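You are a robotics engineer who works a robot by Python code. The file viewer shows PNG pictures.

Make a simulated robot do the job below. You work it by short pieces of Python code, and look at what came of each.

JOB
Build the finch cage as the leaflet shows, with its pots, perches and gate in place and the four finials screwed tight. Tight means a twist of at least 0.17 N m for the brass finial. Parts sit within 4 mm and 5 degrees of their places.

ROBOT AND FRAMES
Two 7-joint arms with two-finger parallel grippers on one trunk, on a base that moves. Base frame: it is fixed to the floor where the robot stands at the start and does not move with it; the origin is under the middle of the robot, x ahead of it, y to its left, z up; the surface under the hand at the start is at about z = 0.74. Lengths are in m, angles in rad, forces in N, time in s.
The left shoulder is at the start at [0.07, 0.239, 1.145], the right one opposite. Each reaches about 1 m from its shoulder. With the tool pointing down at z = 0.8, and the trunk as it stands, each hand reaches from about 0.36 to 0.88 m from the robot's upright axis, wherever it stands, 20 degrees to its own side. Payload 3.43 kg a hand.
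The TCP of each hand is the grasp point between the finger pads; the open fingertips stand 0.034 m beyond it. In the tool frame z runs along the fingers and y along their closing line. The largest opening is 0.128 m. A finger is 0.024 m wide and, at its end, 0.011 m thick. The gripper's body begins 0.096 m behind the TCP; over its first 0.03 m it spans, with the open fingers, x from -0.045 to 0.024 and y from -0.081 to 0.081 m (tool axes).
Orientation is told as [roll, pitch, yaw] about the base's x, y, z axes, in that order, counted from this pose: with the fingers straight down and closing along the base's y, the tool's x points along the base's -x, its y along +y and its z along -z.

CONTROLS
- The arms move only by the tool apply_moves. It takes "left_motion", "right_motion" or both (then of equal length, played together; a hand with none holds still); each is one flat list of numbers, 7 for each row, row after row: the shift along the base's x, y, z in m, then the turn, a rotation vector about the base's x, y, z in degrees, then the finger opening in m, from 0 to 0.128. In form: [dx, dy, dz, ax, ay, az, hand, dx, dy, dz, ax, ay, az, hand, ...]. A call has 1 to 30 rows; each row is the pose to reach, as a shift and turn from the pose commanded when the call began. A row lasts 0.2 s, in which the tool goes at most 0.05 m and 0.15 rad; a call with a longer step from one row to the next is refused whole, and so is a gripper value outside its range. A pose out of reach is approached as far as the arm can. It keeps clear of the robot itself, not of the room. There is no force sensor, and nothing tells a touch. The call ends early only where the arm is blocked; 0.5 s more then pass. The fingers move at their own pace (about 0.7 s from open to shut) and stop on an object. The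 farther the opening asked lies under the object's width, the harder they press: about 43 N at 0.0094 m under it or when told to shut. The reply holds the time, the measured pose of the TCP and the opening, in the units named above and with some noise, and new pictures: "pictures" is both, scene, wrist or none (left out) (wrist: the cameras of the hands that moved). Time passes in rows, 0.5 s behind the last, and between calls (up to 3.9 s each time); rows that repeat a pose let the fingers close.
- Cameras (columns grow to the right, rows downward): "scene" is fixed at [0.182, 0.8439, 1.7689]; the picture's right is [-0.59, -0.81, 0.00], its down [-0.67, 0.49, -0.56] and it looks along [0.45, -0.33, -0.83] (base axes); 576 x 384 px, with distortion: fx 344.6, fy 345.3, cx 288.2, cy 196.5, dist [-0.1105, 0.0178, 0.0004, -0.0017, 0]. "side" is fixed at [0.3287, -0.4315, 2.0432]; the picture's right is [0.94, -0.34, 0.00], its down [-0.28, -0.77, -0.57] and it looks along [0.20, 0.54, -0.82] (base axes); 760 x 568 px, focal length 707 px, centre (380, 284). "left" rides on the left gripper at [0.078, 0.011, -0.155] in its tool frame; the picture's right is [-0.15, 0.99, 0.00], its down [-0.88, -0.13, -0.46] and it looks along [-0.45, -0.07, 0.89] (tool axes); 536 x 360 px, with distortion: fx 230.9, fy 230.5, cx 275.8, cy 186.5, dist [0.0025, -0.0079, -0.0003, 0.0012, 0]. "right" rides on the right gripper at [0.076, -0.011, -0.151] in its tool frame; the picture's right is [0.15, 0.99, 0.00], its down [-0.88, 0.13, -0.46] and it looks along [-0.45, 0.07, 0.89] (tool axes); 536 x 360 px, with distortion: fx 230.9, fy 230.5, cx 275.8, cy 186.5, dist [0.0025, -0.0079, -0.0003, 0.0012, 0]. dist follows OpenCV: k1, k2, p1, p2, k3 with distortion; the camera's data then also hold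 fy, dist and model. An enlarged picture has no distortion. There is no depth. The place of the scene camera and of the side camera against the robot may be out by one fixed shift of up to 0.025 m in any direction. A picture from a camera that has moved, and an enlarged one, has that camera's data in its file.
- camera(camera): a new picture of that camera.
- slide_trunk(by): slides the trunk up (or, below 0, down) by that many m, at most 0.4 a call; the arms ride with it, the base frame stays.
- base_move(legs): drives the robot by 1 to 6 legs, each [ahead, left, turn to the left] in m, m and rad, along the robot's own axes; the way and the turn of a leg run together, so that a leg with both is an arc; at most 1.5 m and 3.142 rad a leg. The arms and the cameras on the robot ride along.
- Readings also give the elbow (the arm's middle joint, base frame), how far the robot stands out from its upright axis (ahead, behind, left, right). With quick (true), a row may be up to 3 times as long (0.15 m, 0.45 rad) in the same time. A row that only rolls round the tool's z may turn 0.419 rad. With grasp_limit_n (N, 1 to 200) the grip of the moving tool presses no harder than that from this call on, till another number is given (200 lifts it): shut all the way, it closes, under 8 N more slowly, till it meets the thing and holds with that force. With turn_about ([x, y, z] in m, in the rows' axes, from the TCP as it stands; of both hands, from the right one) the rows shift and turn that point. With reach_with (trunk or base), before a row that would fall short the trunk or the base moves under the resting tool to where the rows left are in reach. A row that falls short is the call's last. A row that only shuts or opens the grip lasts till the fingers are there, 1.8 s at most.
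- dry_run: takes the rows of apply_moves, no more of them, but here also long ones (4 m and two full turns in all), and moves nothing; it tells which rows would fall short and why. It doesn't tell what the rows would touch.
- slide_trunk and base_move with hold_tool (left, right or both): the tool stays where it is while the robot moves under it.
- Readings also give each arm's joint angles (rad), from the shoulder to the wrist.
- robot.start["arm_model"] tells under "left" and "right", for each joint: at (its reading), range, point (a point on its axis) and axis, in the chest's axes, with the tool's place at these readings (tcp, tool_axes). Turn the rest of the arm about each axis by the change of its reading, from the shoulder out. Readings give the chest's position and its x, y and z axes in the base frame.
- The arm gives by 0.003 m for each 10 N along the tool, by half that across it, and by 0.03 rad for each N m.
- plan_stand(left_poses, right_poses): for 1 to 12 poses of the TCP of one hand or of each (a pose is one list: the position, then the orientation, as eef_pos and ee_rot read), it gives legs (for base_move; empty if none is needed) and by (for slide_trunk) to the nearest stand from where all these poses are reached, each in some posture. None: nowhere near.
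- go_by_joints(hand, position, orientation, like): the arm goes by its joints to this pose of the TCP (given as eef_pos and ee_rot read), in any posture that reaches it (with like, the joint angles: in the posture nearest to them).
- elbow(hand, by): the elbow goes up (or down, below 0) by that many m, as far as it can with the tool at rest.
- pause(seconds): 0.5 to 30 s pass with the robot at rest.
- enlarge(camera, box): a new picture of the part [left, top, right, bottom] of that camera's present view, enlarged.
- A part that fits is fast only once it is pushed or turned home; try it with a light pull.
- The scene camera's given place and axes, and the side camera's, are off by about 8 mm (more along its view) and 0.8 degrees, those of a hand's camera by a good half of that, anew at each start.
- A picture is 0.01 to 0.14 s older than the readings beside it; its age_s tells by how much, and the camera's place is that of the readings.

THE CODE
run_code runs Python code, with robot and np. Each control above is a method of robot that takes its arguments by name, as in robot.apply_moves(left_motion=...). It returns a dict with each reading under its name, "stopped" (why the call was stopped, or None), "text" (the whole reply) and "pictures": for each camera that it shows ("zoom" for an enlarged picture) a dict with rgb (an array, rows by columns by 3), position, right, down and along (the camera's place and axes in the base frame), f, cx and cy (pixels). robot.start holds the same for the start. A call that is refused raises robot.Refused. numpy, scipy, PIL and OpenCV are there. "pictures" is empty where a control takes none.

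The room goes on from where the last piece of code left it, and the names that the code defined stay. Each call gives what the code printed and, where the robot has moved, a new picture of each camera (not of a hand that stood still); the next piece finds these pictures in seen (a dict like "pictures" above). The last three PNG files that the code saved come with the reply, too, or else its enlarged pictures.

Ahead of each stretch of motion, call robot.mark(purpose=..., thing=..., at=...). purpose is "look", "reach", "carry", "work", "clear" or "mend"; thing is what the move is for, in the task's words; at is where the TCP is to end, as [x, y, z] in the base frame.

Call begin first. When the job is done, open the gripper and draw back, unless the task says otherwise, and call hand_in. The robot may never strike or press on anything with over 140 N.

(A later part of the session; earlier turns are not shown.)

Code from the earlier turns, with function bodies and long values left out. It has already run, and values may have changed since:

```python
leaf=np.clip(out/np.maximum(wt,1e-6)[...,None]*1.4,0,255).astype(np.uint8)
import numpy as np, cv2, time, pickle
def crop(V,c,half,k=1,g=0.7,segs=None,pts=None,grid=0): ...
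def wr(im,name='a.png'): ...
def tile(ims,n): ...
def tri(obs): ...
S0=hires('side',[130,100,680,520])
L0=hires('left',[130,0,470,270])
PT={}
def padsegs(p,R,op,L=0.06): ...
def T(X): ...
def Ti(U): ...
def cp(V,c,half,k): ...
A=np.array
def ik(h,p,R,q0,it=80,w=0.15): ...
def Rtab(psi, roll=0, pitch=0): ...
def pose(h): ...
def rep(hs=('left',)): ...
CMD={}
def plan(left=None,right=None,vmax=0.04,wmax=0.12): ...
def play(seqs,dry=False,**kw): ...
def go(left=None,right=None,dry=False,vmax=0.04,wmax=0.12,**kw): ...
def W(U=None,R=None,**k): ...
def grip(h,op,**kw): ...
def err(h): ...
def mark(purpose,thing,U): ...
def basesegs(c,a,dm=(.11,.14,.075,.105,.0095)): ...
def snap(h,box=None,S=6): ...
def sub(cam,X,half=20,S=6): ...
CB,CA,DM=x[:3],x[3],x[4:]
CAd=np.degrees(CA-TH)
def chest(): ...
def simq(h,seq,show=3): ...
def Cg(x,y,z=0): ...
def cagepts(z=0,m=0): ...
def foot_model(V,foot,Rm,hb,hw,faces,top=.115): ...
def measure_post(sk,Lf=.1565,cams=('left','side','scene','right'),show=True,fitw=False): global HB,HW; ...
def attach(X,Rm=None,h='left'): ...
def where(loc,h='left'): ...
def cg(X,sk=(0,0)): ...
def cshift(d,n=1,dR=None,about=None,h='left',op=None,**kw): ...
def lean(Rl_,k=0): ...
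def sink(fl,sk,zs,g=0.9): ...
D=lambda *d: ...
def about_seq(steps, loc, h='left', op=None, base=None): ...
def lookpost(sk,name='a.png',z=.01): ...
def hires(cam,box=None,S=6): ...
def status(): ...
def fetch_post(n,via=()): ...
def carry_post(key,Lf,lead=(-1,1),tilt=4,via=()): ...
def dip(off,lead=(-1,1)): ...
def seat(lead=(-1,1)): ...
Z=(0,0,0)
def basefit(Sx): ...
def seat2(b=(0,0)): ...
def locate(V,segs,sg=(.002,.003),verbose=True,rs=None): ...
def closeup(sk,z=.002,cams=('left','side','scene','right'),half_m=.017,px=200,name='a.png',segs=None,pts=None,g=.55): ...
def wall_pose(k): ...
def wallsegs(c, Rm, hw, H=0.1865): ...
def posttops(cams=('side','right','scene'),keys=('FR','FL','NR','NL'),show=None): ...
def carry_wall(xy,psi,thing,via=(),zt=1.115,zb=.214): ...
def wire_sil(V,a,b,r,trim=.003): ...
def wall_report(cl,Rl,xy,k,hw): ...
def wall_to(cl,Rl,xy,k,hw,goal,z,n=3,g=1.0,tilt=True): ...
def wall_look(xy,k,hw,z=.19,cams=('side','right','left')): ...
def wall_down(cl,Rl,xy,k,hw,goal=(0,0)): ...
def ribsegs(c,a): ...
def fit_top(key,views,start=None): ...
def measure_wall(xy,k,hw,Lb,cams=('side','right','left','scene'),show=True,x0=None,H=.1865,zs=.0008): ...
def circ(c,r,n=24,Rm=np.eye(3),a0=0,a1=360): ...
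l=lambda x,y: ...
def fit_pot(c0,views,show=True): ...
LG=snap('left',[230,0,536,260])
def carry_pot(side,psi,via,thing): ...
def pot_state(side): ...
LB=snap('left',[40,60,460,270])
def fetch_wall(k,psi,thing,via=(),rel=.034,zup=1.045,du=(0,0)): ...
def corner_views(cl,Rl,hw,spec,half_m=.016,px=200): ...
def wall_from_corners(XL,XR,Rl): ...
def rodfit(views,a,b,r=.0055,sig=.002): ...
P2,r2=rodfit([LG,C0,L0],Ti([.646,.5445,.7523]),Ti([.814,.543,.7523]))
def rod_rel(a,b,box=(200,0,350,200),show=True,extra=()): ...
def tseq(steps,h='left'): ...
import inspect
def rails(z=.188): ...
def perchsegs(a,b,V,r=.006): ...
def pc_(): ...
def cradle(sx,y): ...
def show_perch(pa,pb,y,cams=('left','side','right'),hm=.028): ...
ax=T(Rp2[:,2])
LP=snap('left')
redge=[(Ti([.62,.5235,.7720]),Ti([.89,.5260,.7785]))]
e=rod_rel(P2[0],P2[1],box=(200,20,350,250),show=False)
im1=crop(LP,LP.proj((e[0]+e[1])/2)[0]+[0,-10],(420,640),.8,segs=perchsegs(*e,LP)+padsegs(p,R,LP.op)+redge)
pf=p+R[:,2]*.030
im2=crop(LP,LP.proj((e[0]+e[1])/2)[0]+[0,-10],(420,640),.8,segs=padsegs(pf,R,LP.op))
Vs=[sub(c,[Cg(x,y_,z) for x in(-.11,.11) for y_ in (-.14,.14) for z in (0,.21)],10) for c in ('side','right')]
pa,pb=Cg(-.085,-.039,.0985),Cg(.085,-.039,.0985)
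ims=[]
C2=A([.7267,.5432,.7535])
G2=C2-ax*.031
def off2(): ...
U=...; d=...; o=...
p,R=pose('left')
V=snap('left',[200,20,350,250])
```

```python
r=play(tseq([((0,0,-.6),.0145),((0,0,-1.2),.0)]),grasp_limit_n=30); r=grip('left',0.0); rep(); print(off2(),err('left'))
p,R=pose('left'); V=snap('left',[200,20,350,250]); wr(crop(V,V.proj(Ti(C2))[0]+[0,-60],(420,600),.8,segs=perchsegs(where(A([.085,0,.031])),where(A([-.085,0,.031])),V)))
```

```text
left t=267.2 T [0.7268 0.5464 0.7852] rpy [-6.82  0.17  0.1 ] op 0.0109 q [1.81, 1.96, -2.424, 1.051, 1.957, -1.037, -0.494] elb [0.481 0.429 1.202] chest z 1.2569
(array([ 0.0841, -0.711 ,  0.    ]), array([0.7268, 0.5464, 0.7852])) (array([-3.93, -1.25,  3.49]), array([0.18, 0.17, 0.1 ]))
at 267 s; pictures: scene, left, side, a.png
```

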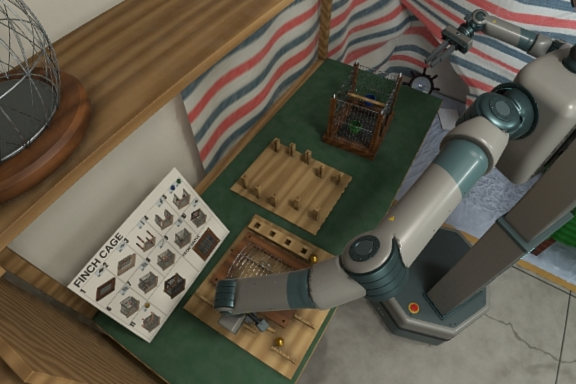

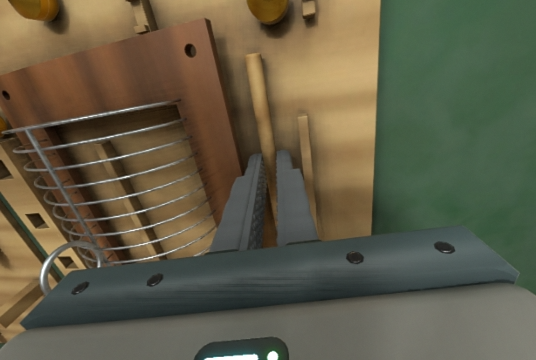

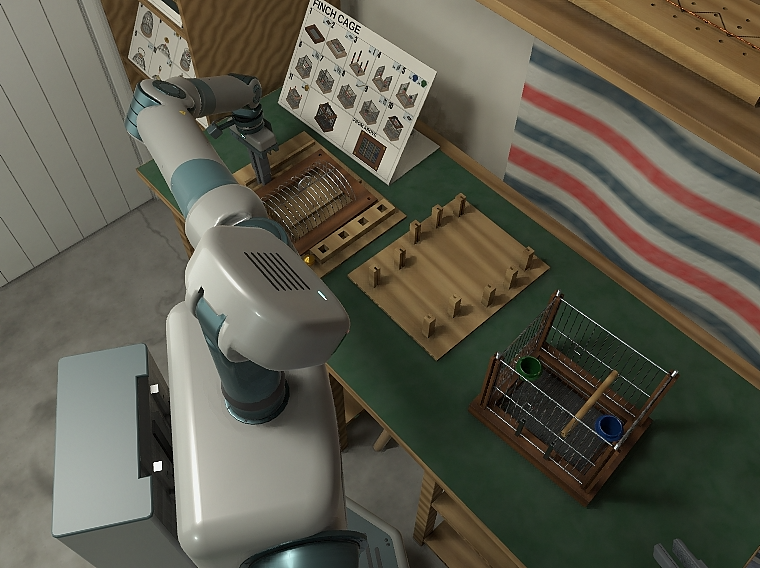

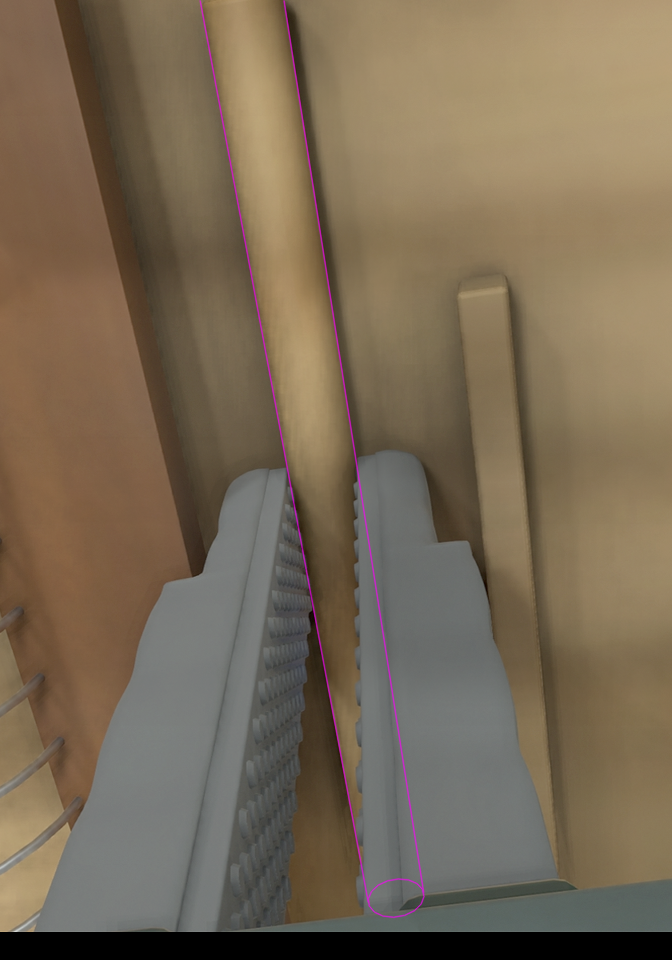

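```python
Up=T(CMD['left'][0])
tg=T(Cg(0.0036,.0393,.203+.031))
mark('carry','perch',T(Cg(0,.039,.098+.031)))
wp=[W(Up-ax*.025,v=.015,r=.005),W(Up-ax*.15,r=.05),W([.745,.35,.98],r=.08),W([.78,-0.05,1.045],Rtab(CAd),r=.1),W([tg[0],tg[1]+.01,1.045],r=.025),W(tg,v=.02)]
go(left=wp,dry=True)
r=go(left=wp); rep(); print(err('left'))
PL=A([0,0,.031]); print(pc_())
pa,pb=where(PL+[.085,0,0]),where(PL-[.085,0,0])
VL=snap('left',[60,0,460,260]); VS=sub('side',[Cg(x,y,z) for x in(-.11,.11) for y in (-.14,.14) for z in (0,.21)],10); VR=sub('right',[Cg(x,y,z) for x in(-.11,.11) for y in (-.14,.14) for z in (0,.24)],10)
for V in (VL,VS,VR): print(locate(V,basesegs(CB,CA,DM))[0].round(4))
ims=[]
for V in (VL,VS,VR):
    for e in (pa,pb):
        k=np.linalg.norm(e-V.pose()[0])/V.f; half=.022/k
        ims.append(crop(V,V.proj(e)[0],half,220/half,g=.6,segs=perchsegs(pa,pb,V)+rails()))
wr(tile([ims[i] for i in (0,2,4,1,3,5)],3))
```

```text
29 rows; every row is in reach
left t=274.2 T [ 0.7846 -0.2992  1.0073] rpy [ 0.   -0.23  4.29] op 0.0109 q [1.415, 0.656, -1.384, 1.944, 1.482, -1.698, 1.868] elb [0.818 0.037 1.204] chest z 1.2556
(array([-1.78, -1.53,  0.64]), array([ 0.02, -0.23, -0.27]))
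[  1.8291  37.9145 203.6425]
  efit n,med|e|,inl: [('left', 480, 0.41, 0.74)]
[ 0.0009 -0.0011  0.0002 -0.0002  0.0007 -0.0015]
  efit n,med|e|,inl: [('side', 495, 0.17, 0.81)]
[-0.0004  0.0007  0.0008  0.0004  0.0004 -0.0002]
  efit n,med|e|,inl: [('right', 385, 0.36, 0.77)]
[ 0.0016  0.0008  0.0007 -0.0008  0.0001 -0.0001]
at 274 s; pictures: scene, left, side, a.png
```

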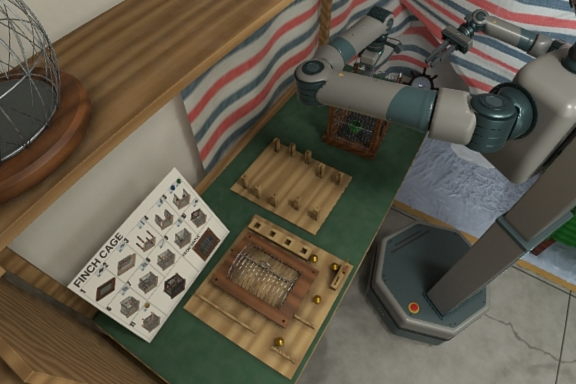

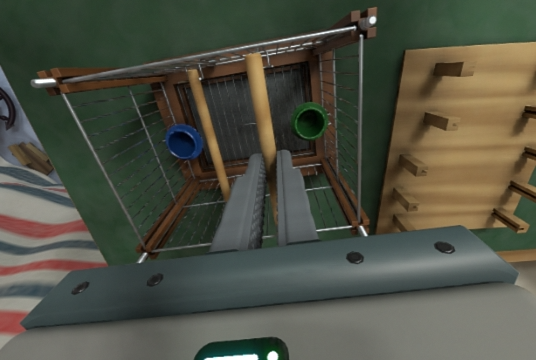

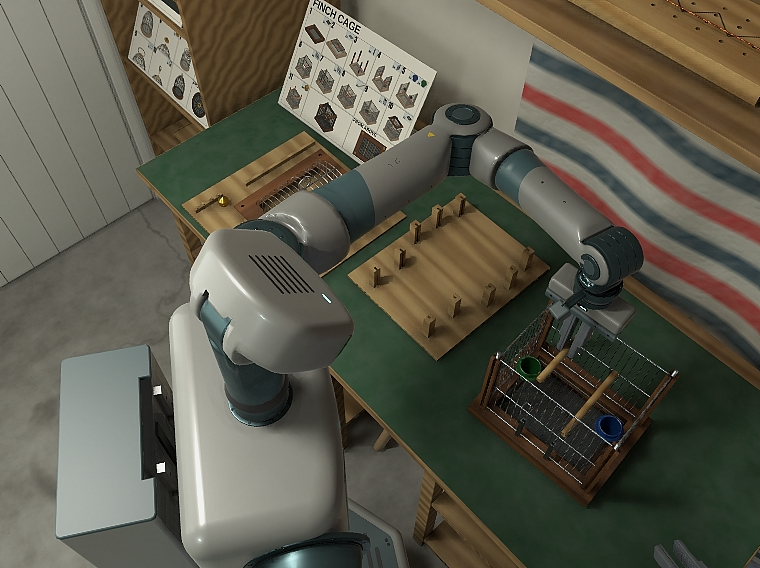

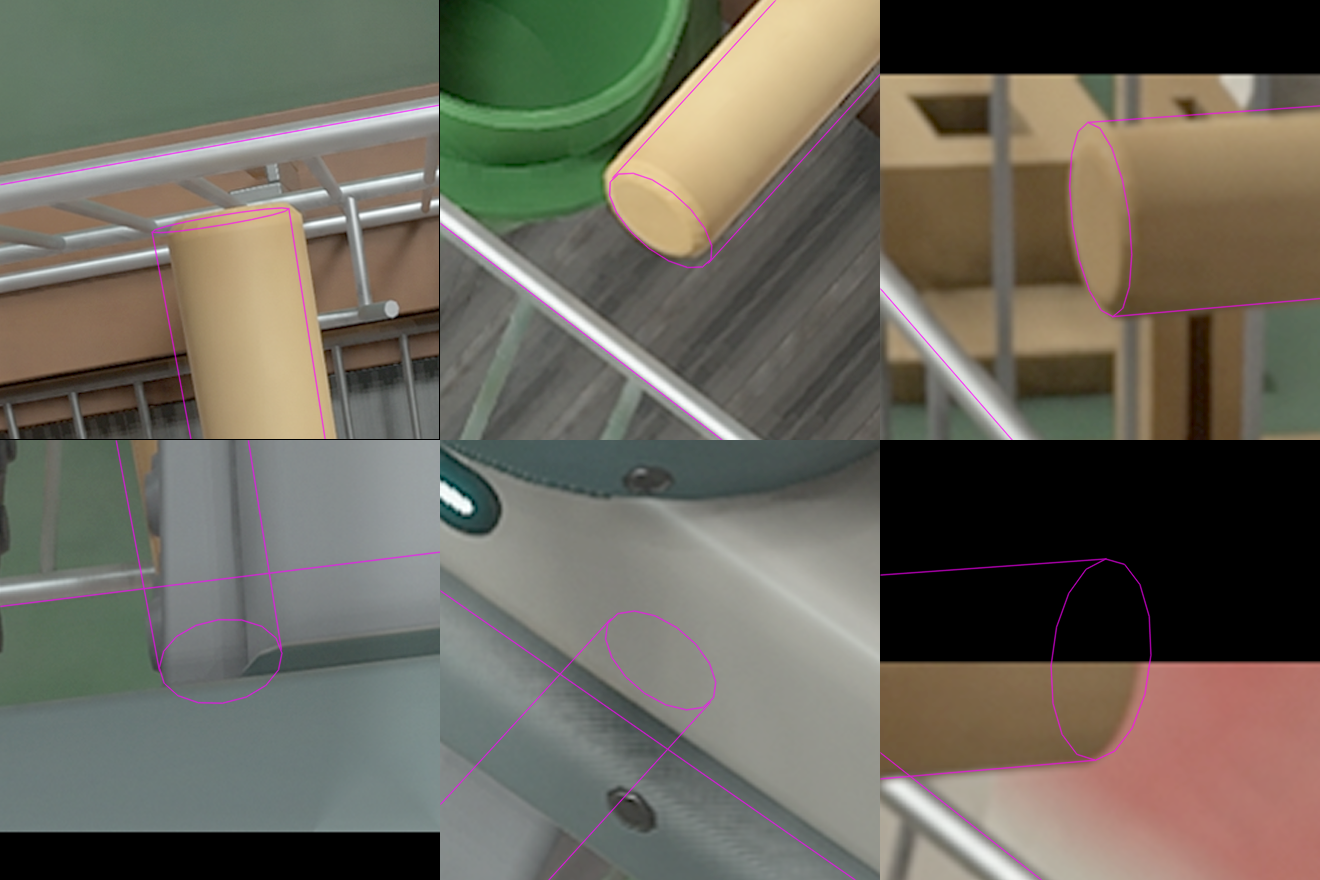

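```python
PL=A([.0002,.0006,.031]); c=pc_(); print(c)
r=play(about_seq([((-c[0],0.2,-2),(0,0,.15)),((-c[0],0.3,-6),(0,0,.2))],PL)); c=pc_(); print(c,err('left'))
if abs(c[0])<1.6:
    r=play(about_seq([((-c[0]*.6,0,-6),Z),((-c[0]*.6,0,-16),Z)],PL)); c=pc_(); print(c,err('left'))
    if abs(c[0])<2:
        d=c[2]-123
        r=play(about_seq([((-c[0]*.5,(39-c[1])*.5,-d*s),Z) for s in (.2,.5,.8,1)],PL)); c=pc_(); print(c,err('left'))
rep()
Vs=show_perch(where(PL+[.085,0,0]),where(PL-[.085,0,0]),.039)
```

```text
[  1.6319  38.5154 203.6417]
[ -0.8845  40.5393 198.8419] (array([-2.73,  0.12,  1.84]), array([ 0.01, -0.11, -0.01]))
[ -1.6864  41.1694 180.5419] (array([-4.11,  0.64, -0.46]), array([ 0.01, -0.11, -0.01]))
[  1.1212  39.1876 124.8419] (array([-2.08, -0.09,  1.38]), array([ 0.01, -0.11, -0.01]))
left t=277.2 T [ 0.7841 -0.2985  0.9285] rpy [-0.   -0.11  4.74] op 0.0109 q [1.295, 0.653, -1.449, 1.911, 1.344, -1.599, 1.845] elb [0.812 0.04  1.167] chest z 1.2587
at 277 s; pictures: scene, left, side, a.png
```

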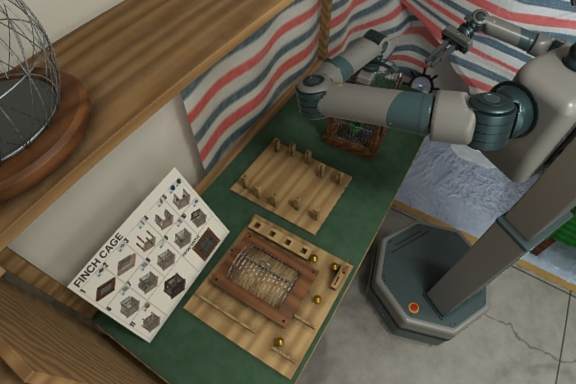

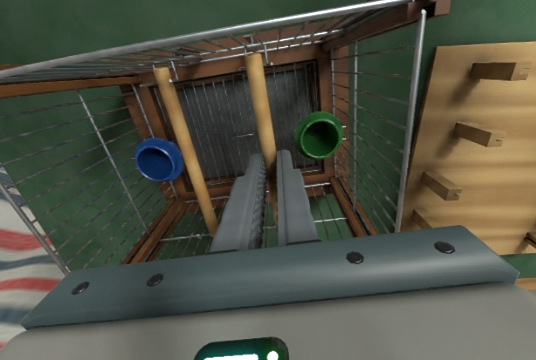

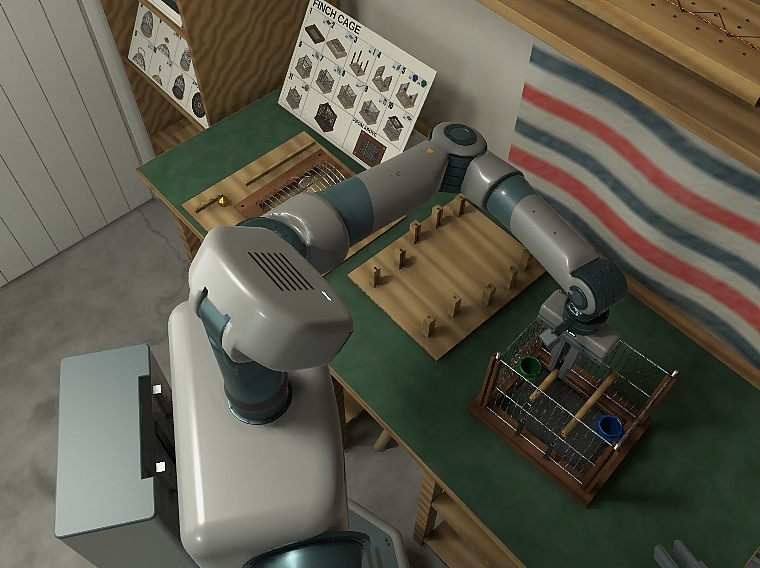

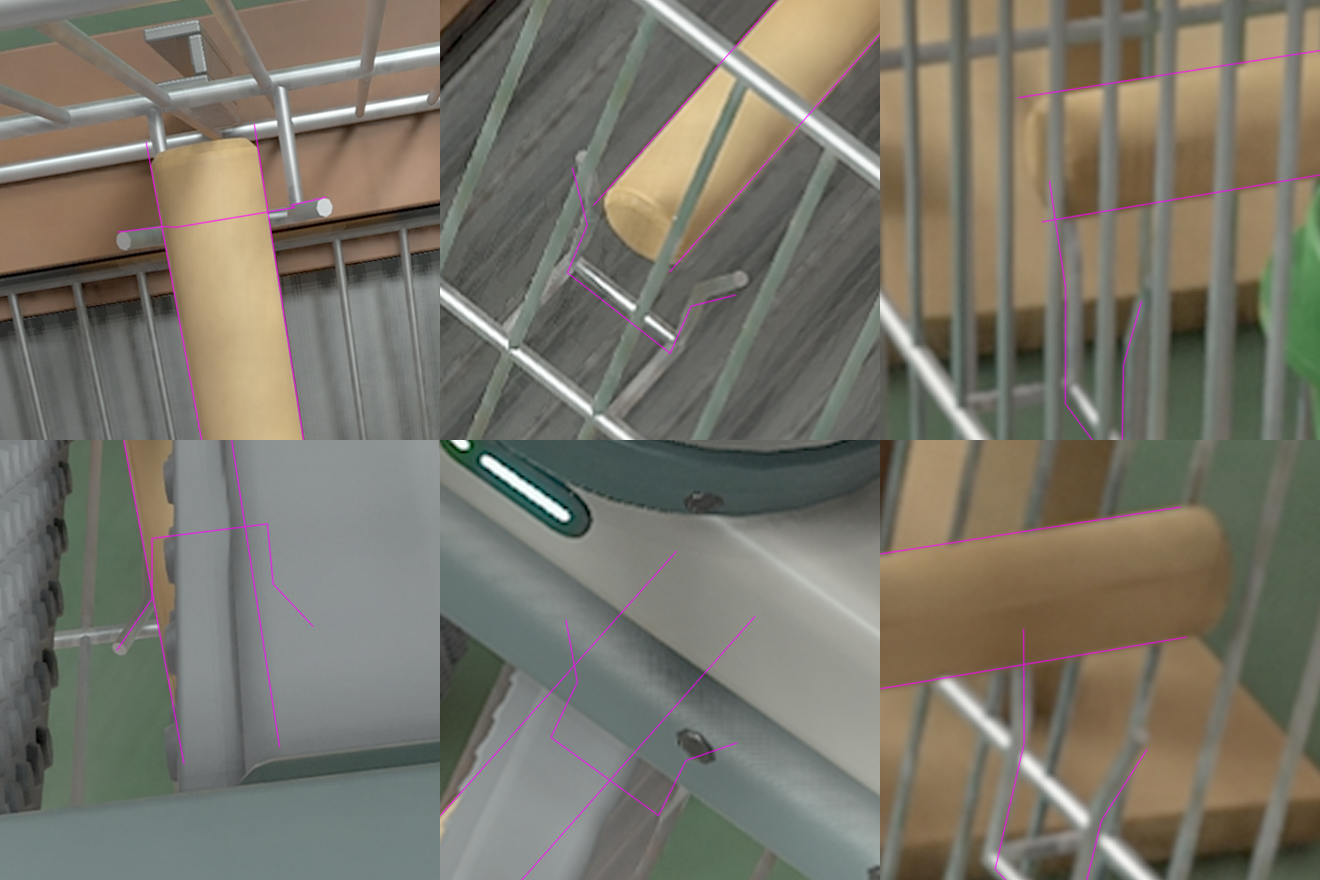

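```python
c=pc_(); d=c[2]-98.3
r=play(about_seq([((-1.2,.3,-d*.3),Z),((-1.5,.3,-d*.65),Z),((-1.5,.3,-d*.9),Z),((-1.5,.3,-d),Z)],PL)); print(pc_(),err('left'))
Vs=show_perch(where(PL+[.085,0,0]),where(PL-[.085,0,0]),.039)
```

```text
[-1.1482 38.7825 99.6426] (array([-2.76, -0.89,  2.73]), array([ 0.06, -0.05, -0.01]))
at 278 s; pictures: scene, left, side, a.png
```

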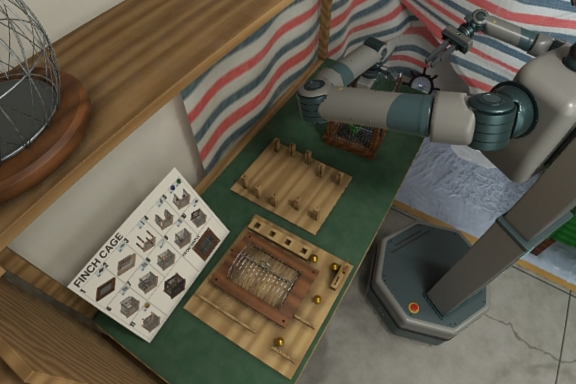

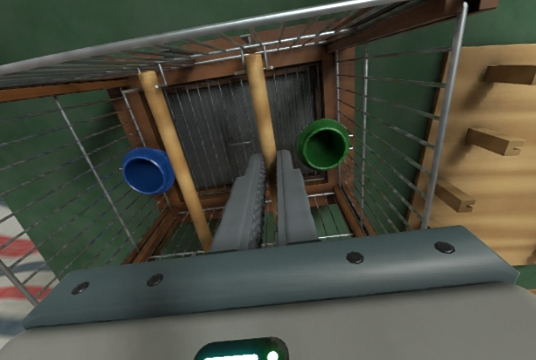

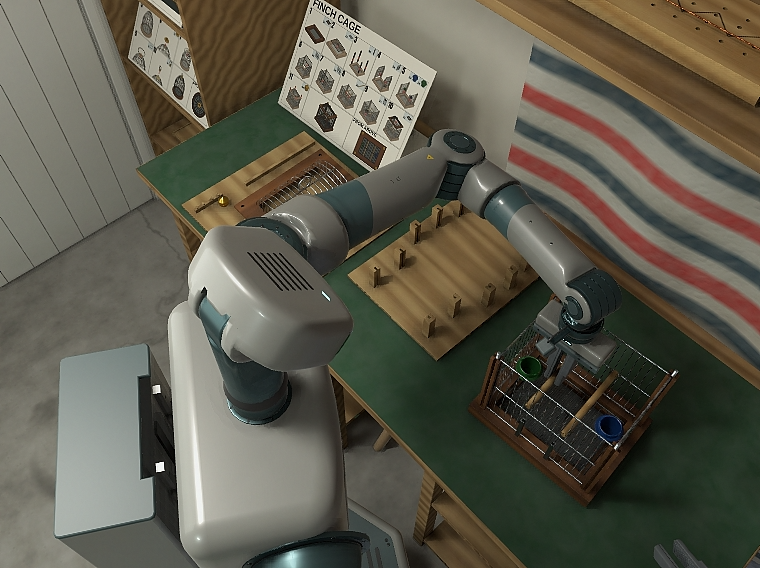

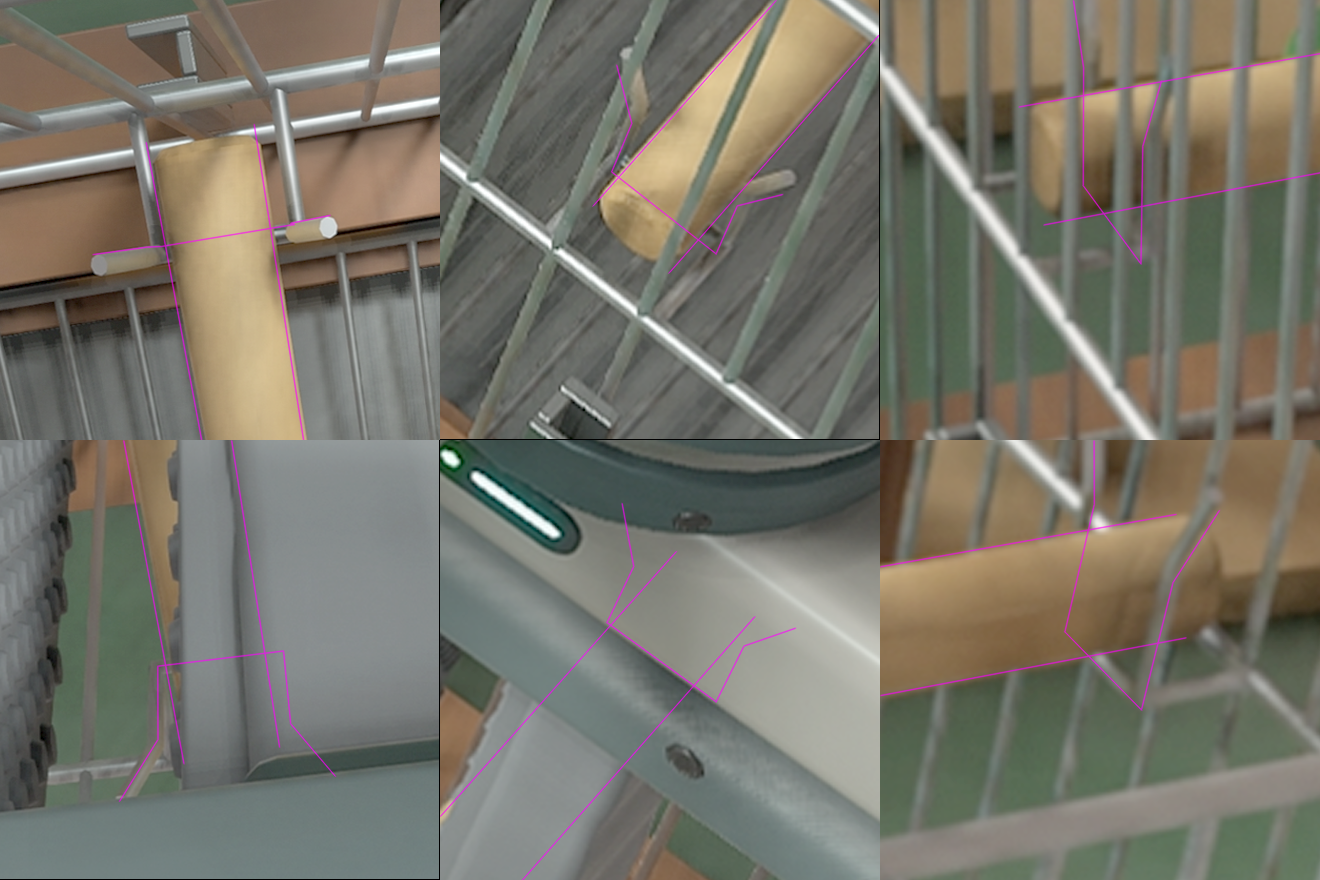

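```python
GC=Ti([.557,.298,.80])
SC=sub('scene',[GC],22); 
ims=[]
for V in (SC,S0,LG,LB,LP,L0):
    try:
        k=np.linalg.norm(GC-V.pose()[0])/V.f; half=.06/k
        ims.append(crop(V,V.proj(GC)[0],half,240/half,g=.6))
    except Exception as e: print(e)
wr(tile(ims,3))
ims=[]
for V in Vs:
    for y in (-.033,.033):
        cc=Cg(-.095,y,.066); k=np.linalg.norm(cc-V.pose()[0])/V.f; half=.016/k
        ims.append(crop(V,V.proj(cc)[0],half,220/half,g=.6))
wr(tile([ims[i] for i in (0,2,4,1,3,5)],3),'b.png')
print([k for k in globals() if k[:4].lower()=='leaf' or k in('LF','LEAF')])
```

```text
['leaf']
at 278 s; pictures: a.png, b.png
```

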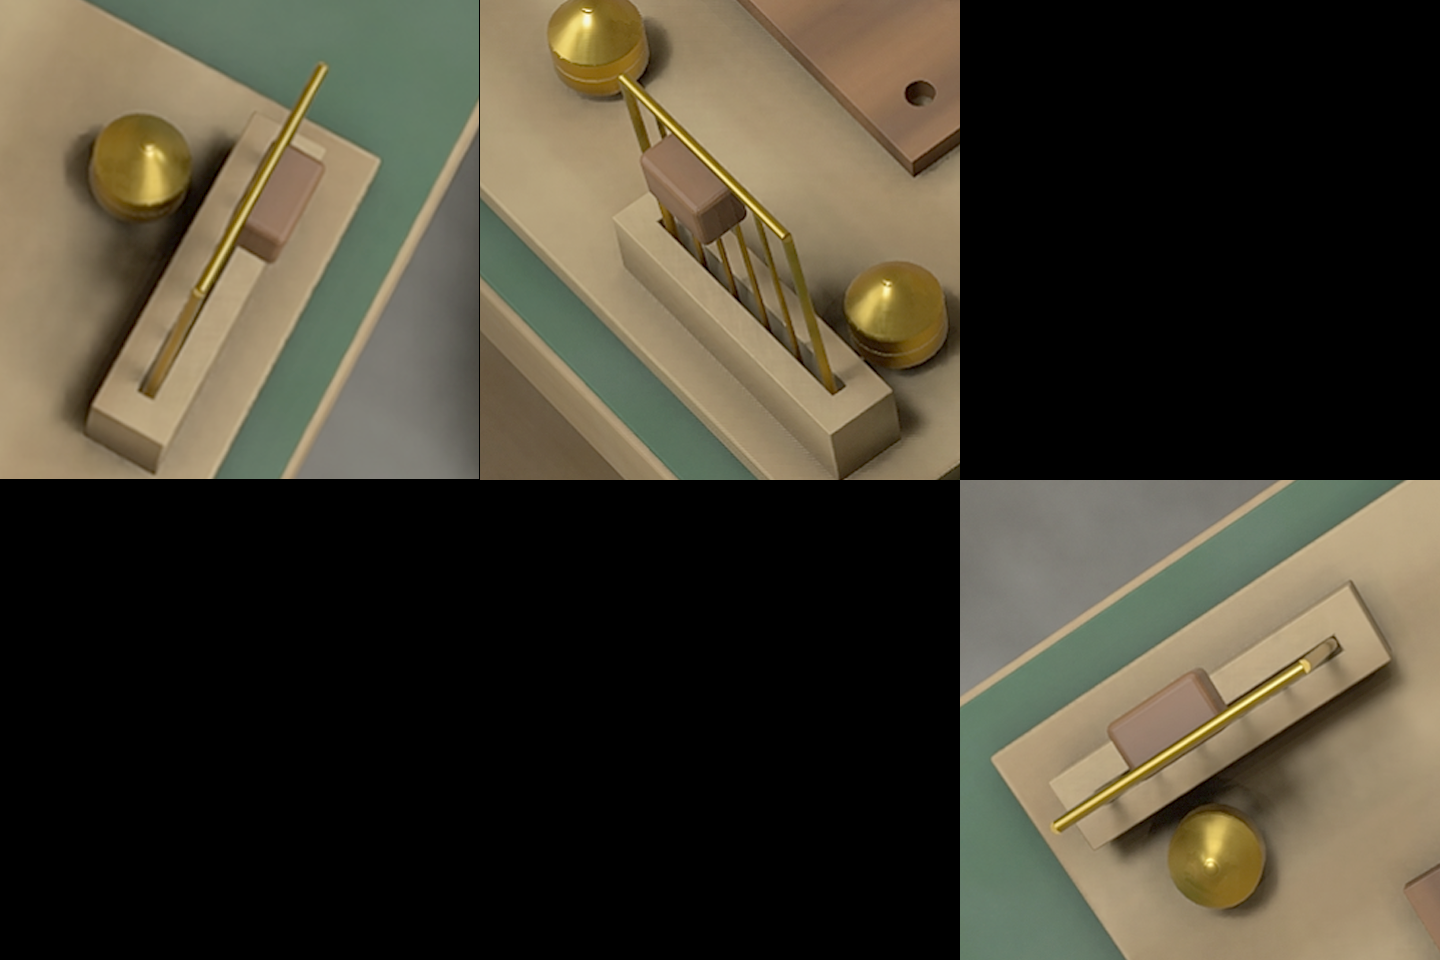

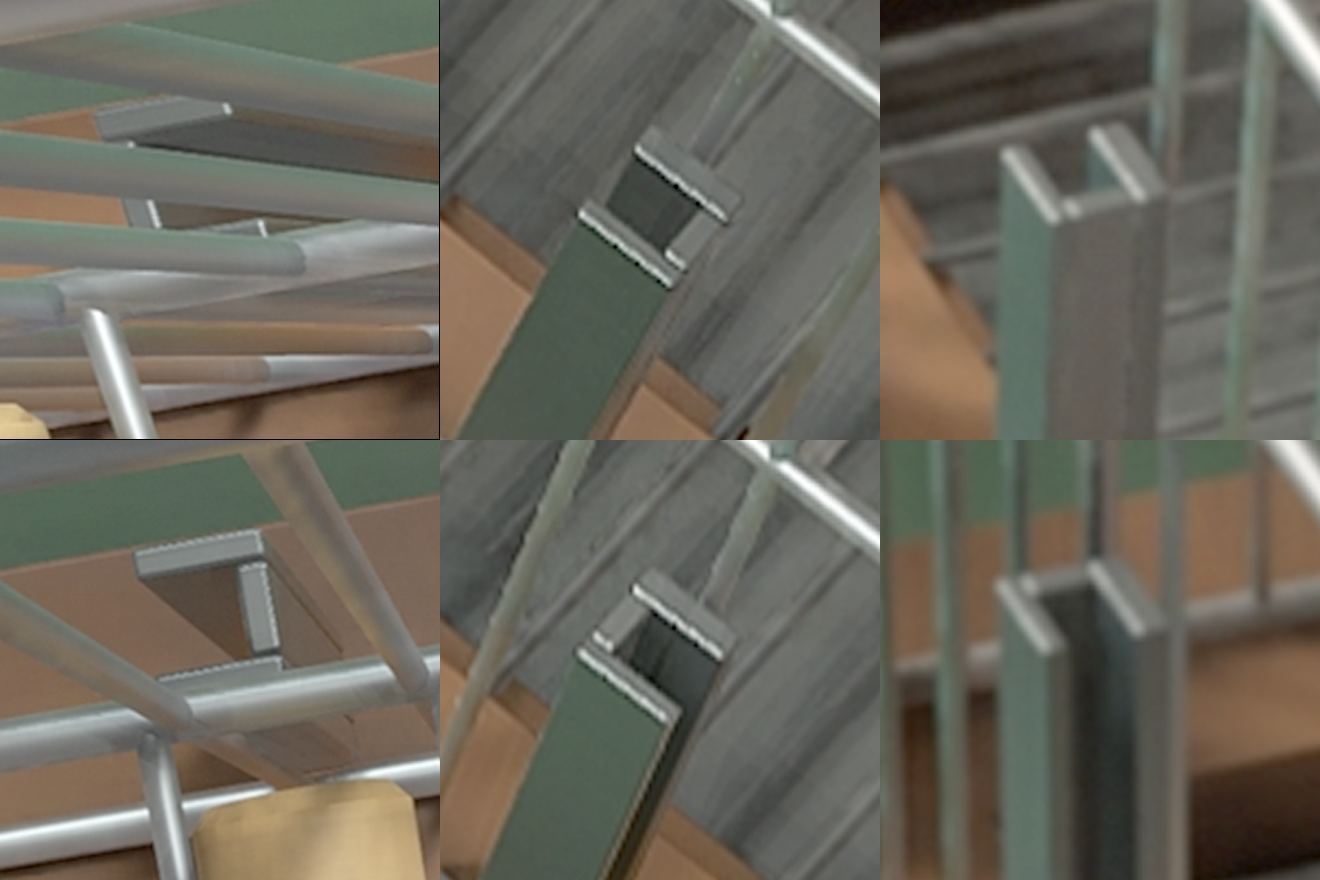

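```python
def cpm(V,cc,hm,px,ox,oy):
    k=np.linalg.norm(cc-V.pose()[0])/V.f; half=hm/k; f=cp(V,V.proj(cc)[0],half,px/half); return lambda x,y:f(x-ox,y-oy)
Lg,Sg,Rg=Vs
cR,cL=Cg(-.095,-.033,.066),Cg(-.095,.033,.066)
sR,rR=cpm(Sg,cR,.016,220,440,0),cpm(Rg,cR,.016,220,880,0)
lL,sL,rL=cpm(Lg,cL,.016,220,0,440),cpm(Sg,cL,.016,220,440,440),cpm(Rg,cL,.016,220,880,440)
def tr(name,obs):
    X=tri(obs); X=X[0] if isinstance(X,tuple) else X; print(name,(cg(X,(0,0))*1000).round(1)); return X
tr('R out open',[sR(580,212),rR(1002,152)]);tr('R out web',[sR(672,287),rR(1058,223)]);tr('R in open',[sR(636,148),rR(1090,130)]);tr('R in web',[sR(728,221),rR(1140,204)])
tr('L out web',[sL(578,652),rL(997,584),lL(261,531)]);tr('L out open',[sL(668,726),rL(1050,655),lL(133,551)]);tr('L in web',[sL(632,590),rL(1088,566),lL(281,656)]);tr('L in open',[sL(722,662),rL(1138,638),lL(158,679)]);tr('L outch open',[sL(682,710),rL(1069,650),lL(137,580)])
print(type(leaf))
V=sub('side',[Ti([.97,.40,.80]),Ti([1.02,.66,.98])],60)
V=hires('side',[270,0,440,185]); wr(V.img,'a.png')
```

```text
R out open [-100.4  -29.    70.1]
R out web [-100.1  -36.7   70. ]
R in open [-94.  -29.1  70.3]
R in web [-93.8 -36.8  69.9]
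L out web [-100.5   37.    70.2]
L out open [-100.5   29.2   70.1]
L in web [-94.1  37.   70.2]
L in open [-94.   29.3  69.9]
L outch open [-99.   29.1  70.2]
<class 'numpy.ndarray'>
at 278 s; pictures: a.png
```

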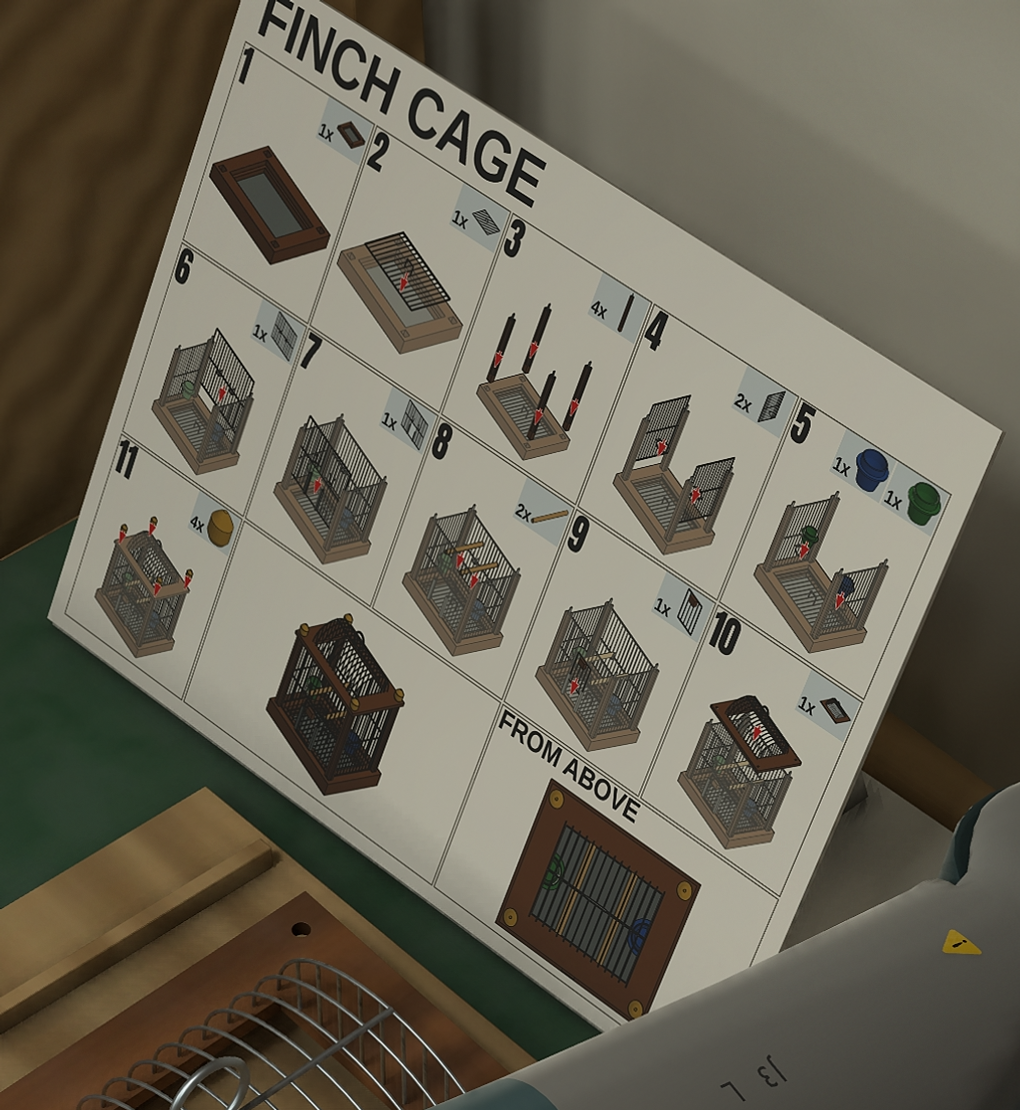

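```python
GK=Ti([.553,.298,.815])
ims=[]
for V in (SC,S0,L0):
    k=np.linalg.norm(GK-V.pose()[0])/V.f; half=.045/k
    ims.append(crop(V,V.proj(GK)[0],half,330/half,g=.6))
wr(tile(ims,2))
print(PT.keys())
```

```text
dict_keys(['h1', 'h2', 'h3', 'h4', 't1', 't2', 'w2a', 'w2b', 'w3a', 'w3b', 'w4a', 'w5a', 'p1', 'p2', 'p3', 'p4', 'b1', 'b2', 's1', 's2', 't3', 'r1', 'r2', 'w1b', 'b3', 'c1', 'c2', 'c3', 'b4', 's4', 'T1', 's3', 'w1a', 'w4b', 'w5b', 'r4'])
at 278 s; pictures: a.png
```

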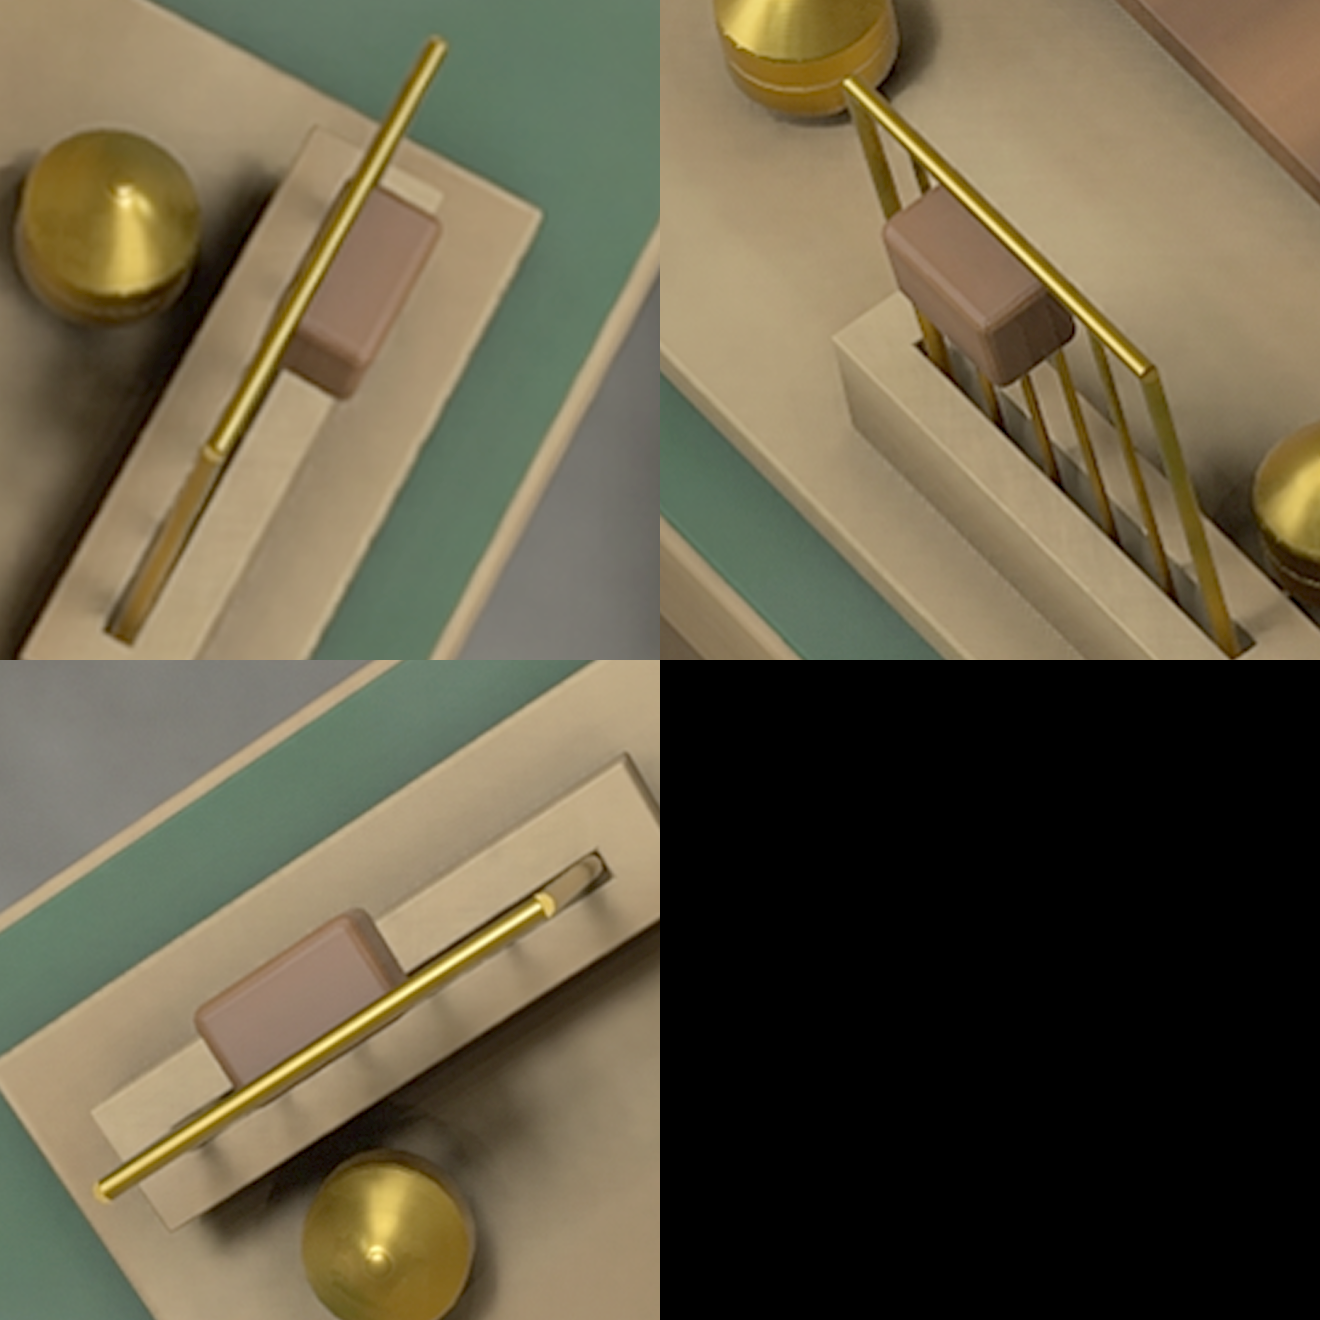

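```python
a_,b_,c_=cpm(SC,GK,.045,330,0,0),cpm(S0,GK,.045,330,660,0),cpm(L0,GK,.045,330,0,660)
def trT(name,obs):
    X=tri(obs); e=X[1] if isinstance(X,tuple) else None; X=X[0] if isinstance(X,tuple) else X; print(name,T(X),e); return X
gA=trT('top -v',[a_(438,43),b_(1149,372),c_(103,1191)]); gB=trT('top +v',[a_(213,453),b_(849,84),c_(546,904)])
k1=trT('knob top -u-v',[a_(443,223),b_(987,338),c_(193,1018)]); k2=trT('knob top -u+v',[a_(364,372),b_(882,230),c_(352,913)])
k3=trT('knob bot -u+v',[a_(347,403),b_(898,286),c_(362,905)])
sA=trT('slot +v',[a_(122,636),b_(929,345),c_(596,862)])
print('knob bot -v',T(S0.onplane(*b_(1001,388)[1:],k1,Ti([0,1,0]))) if False else '')
for lean in (0,10,15,20,25):
    Rl=Rtab(0,pitch=-lean); print(lean,T(Rl[:,2]).round(2))
    for U in ([.535,.298,.85],[.535,.298,.90],T(Cg(-.125,0,.105)),T(Cg(-.125,0,.19))):
        q,e,m=ik('left',Ti(U),Rl) if False else (None,None,None)
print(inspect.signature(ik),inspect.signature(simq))
```

```text
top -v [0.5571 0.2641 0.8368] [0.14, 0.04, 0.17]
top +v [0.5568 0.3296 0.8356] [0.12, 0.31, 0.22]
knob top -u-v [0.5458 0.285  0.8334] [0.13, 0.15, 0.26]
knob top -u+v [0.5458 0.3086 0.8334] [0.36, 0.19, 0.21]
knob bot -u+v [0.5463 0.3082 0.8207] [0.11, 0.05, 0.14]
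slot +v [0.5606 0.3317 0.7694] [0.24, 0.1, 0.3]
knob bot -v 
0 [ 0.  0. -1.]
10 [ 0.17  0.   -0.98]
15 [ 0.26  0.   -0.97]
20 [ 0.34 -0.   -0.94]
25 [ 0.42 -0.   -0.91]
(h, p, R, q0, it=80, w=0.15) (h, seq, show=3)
at 278 s; pictures: none, as the robot has not moved
```

```python
Up=T(CMD['left'][0])
Rg_=Rtab(0,pitch=-10); tz,tx=T(Rg_[:,2]),T(Rg_[:,0])
GG=A([.5558,.2968,.818])-.034*tz+.012*tx; print(GG)
wp=[W(Up+[0,0,.03],v=.025,r=.01),W(Up+[0,0,.135],r=.04),W([.70,-.10,1.04],r=.08),W([.53,.28,.96],Rg_,op=.034,r=.05),W(GG-tz*.06,r=.02),W(GG-tz*.028+[.002,0,0],v=.02)]
go(left=wp,dry=True); simq('left',plan(left=wp)['left'],show=3)
wp2=wp+[W(GG),W(GG+[0,0,.05]),W([.62,0,.97]),W(T(Cg(-.125,0,.19)),Rtab(CAd,pitch=-6.7)),W(T(Cg(-.116,0,.103)))]
go(left=wp2,dry=True); simq('left',plan(left=wp2)['left'],show=4)
```

```text
[0.5381 0.2968 0.8494]
24 rows; left hand would fall short: row 10, 11, 12, 13, 14, 15, 16, 17, 18, 19, 20, 21, 22, 23, 24 (row 10: joint 4 at its end (1 is at the shoulder); short by 0.004 m and 0.0 rad; another posture of the arm reaches the last pose; with reach_with the robot looks for a place from which the rows are in reach)
[ 1.44  0.67 -1.51  1.92  1.47 -1.59  1.85] 0.0 [0.82 0.04 1.21] [ 0.78 -0.3   1.22]
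[ 1.6   0.83 -1.57  2.14  1.6  -1.58  1.91] 0.0 [0.81 0.11 1.27] [ 0.75 -0.23  1.27]
[ 1.65  1.09 -1.62  2.42  1.61 -1.56  1.93] 0.0 [0.77 0.21 1.28] [ 0.71 -0.12  1.27]
[ 1.61  1.43 -1.62  2.51  1.52 -1.57  1.81] 0.0664 [0.68 0.32 1.26] [ 0.7  -0.01  1.26]
[ 1.42  1.93 -1.59  2.51  1.35 -1.45  1.44] 0.1329 [0.49 0.42 1.28] [0.67 0.14 1.23]
[ 1.22  2.38 -1.74  2.51  1.17 -1.1   0.97] 0.1172 [0.31 0.42 1.35] [0.57 0.26 1.2 ]
[ 1.07  2.51 -2.01  2.51  1.03 -0.68  0.69] 0.0 [0.27 0.39 1.41] [0.49 0.29 1.17]
[ 1.09  2.36 -2.18  2.42  0.78 -0.59  0.9 ] 0.0 [0.32 0.41 1.38] [0.49 0.3  1.11]
44 rows; left hand would fall short: row 5, 6, 7, 8, 9, 10, 11, 12, 13, 14, 15, 16, 17, 18, 19 (row 5: joint 4 at its end (1 is at the shoulder); short by 0.006 m and 0.0 rad; another posture of the arm reaches the last pose; with reach_with the robot looks for a place from which the rows are in reach)
[ 1.52  0.68 -1.52  1.94  1.54 -1.6   1.86] 0.0 [0.82 0.04 1.25] [ 0.78 -0.29  1.26]
[ 1.64  1.01 -1.61  2.34  1.61 -1.56  1.94] 0.0 [0.79 0.18 1.28] [ 0.72 -0.15  1.27]
[ 1.6   1.44 -1.62  2.51  1.52 -1.57  1.81] 0.0694 [0.68 0.33 1.26] [ 0.7  -0.01  1.26]
[ 1.33  2.13 -1.62  2.51  1.27 -1.33  1.26] 0.1401 [0.41 0.43 1.31] [0.64 0.19 1.22]
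[ 1.09  2.53 -1.91  2.51  1.11 -0.78  0.7 ] 0.0374 [0.26 0.39 1.41] [0.5  0.29 1.19]
[ 1.1   2.35 -2.19  2.41  0.77 -0.59  0.91] 0.0 [0.33 0.42 1.37] [0.5 0.3 1.1]
[ 1.    2.19 -1.87  2.51  0.73 -0.95  1.34] 0.1404 [0.41 0.42 1.37] [0.57 0.23 1.14]
[ 1.06  1.63 -1.46  2.51  1.02 -1.49  1.83] 0.1874 [0.61 0.37 1.26] [0.68 0.06 1.17]
[ 1.27  0.92 -1.49  2.51  1.23 -1.76  2.27] 0.0683 [0.79 0.15 1.18] [ 0.65 -0.16  1.19]
[ 1.46  0.54 -1.64  2.29  1.32 -1.63  2.34] 0.0 [ 0.82 -0.02  1.21] [ 0.62 -0.29  1.2 ]
[ 1.35  0.43 -1.75  2.05  1.18 -1.5   2.27] 0.0 [ 0.81 -0.06  1.17] [ 0.64 -0.35  1.11]
at 278 s; pictures: scene, side
```

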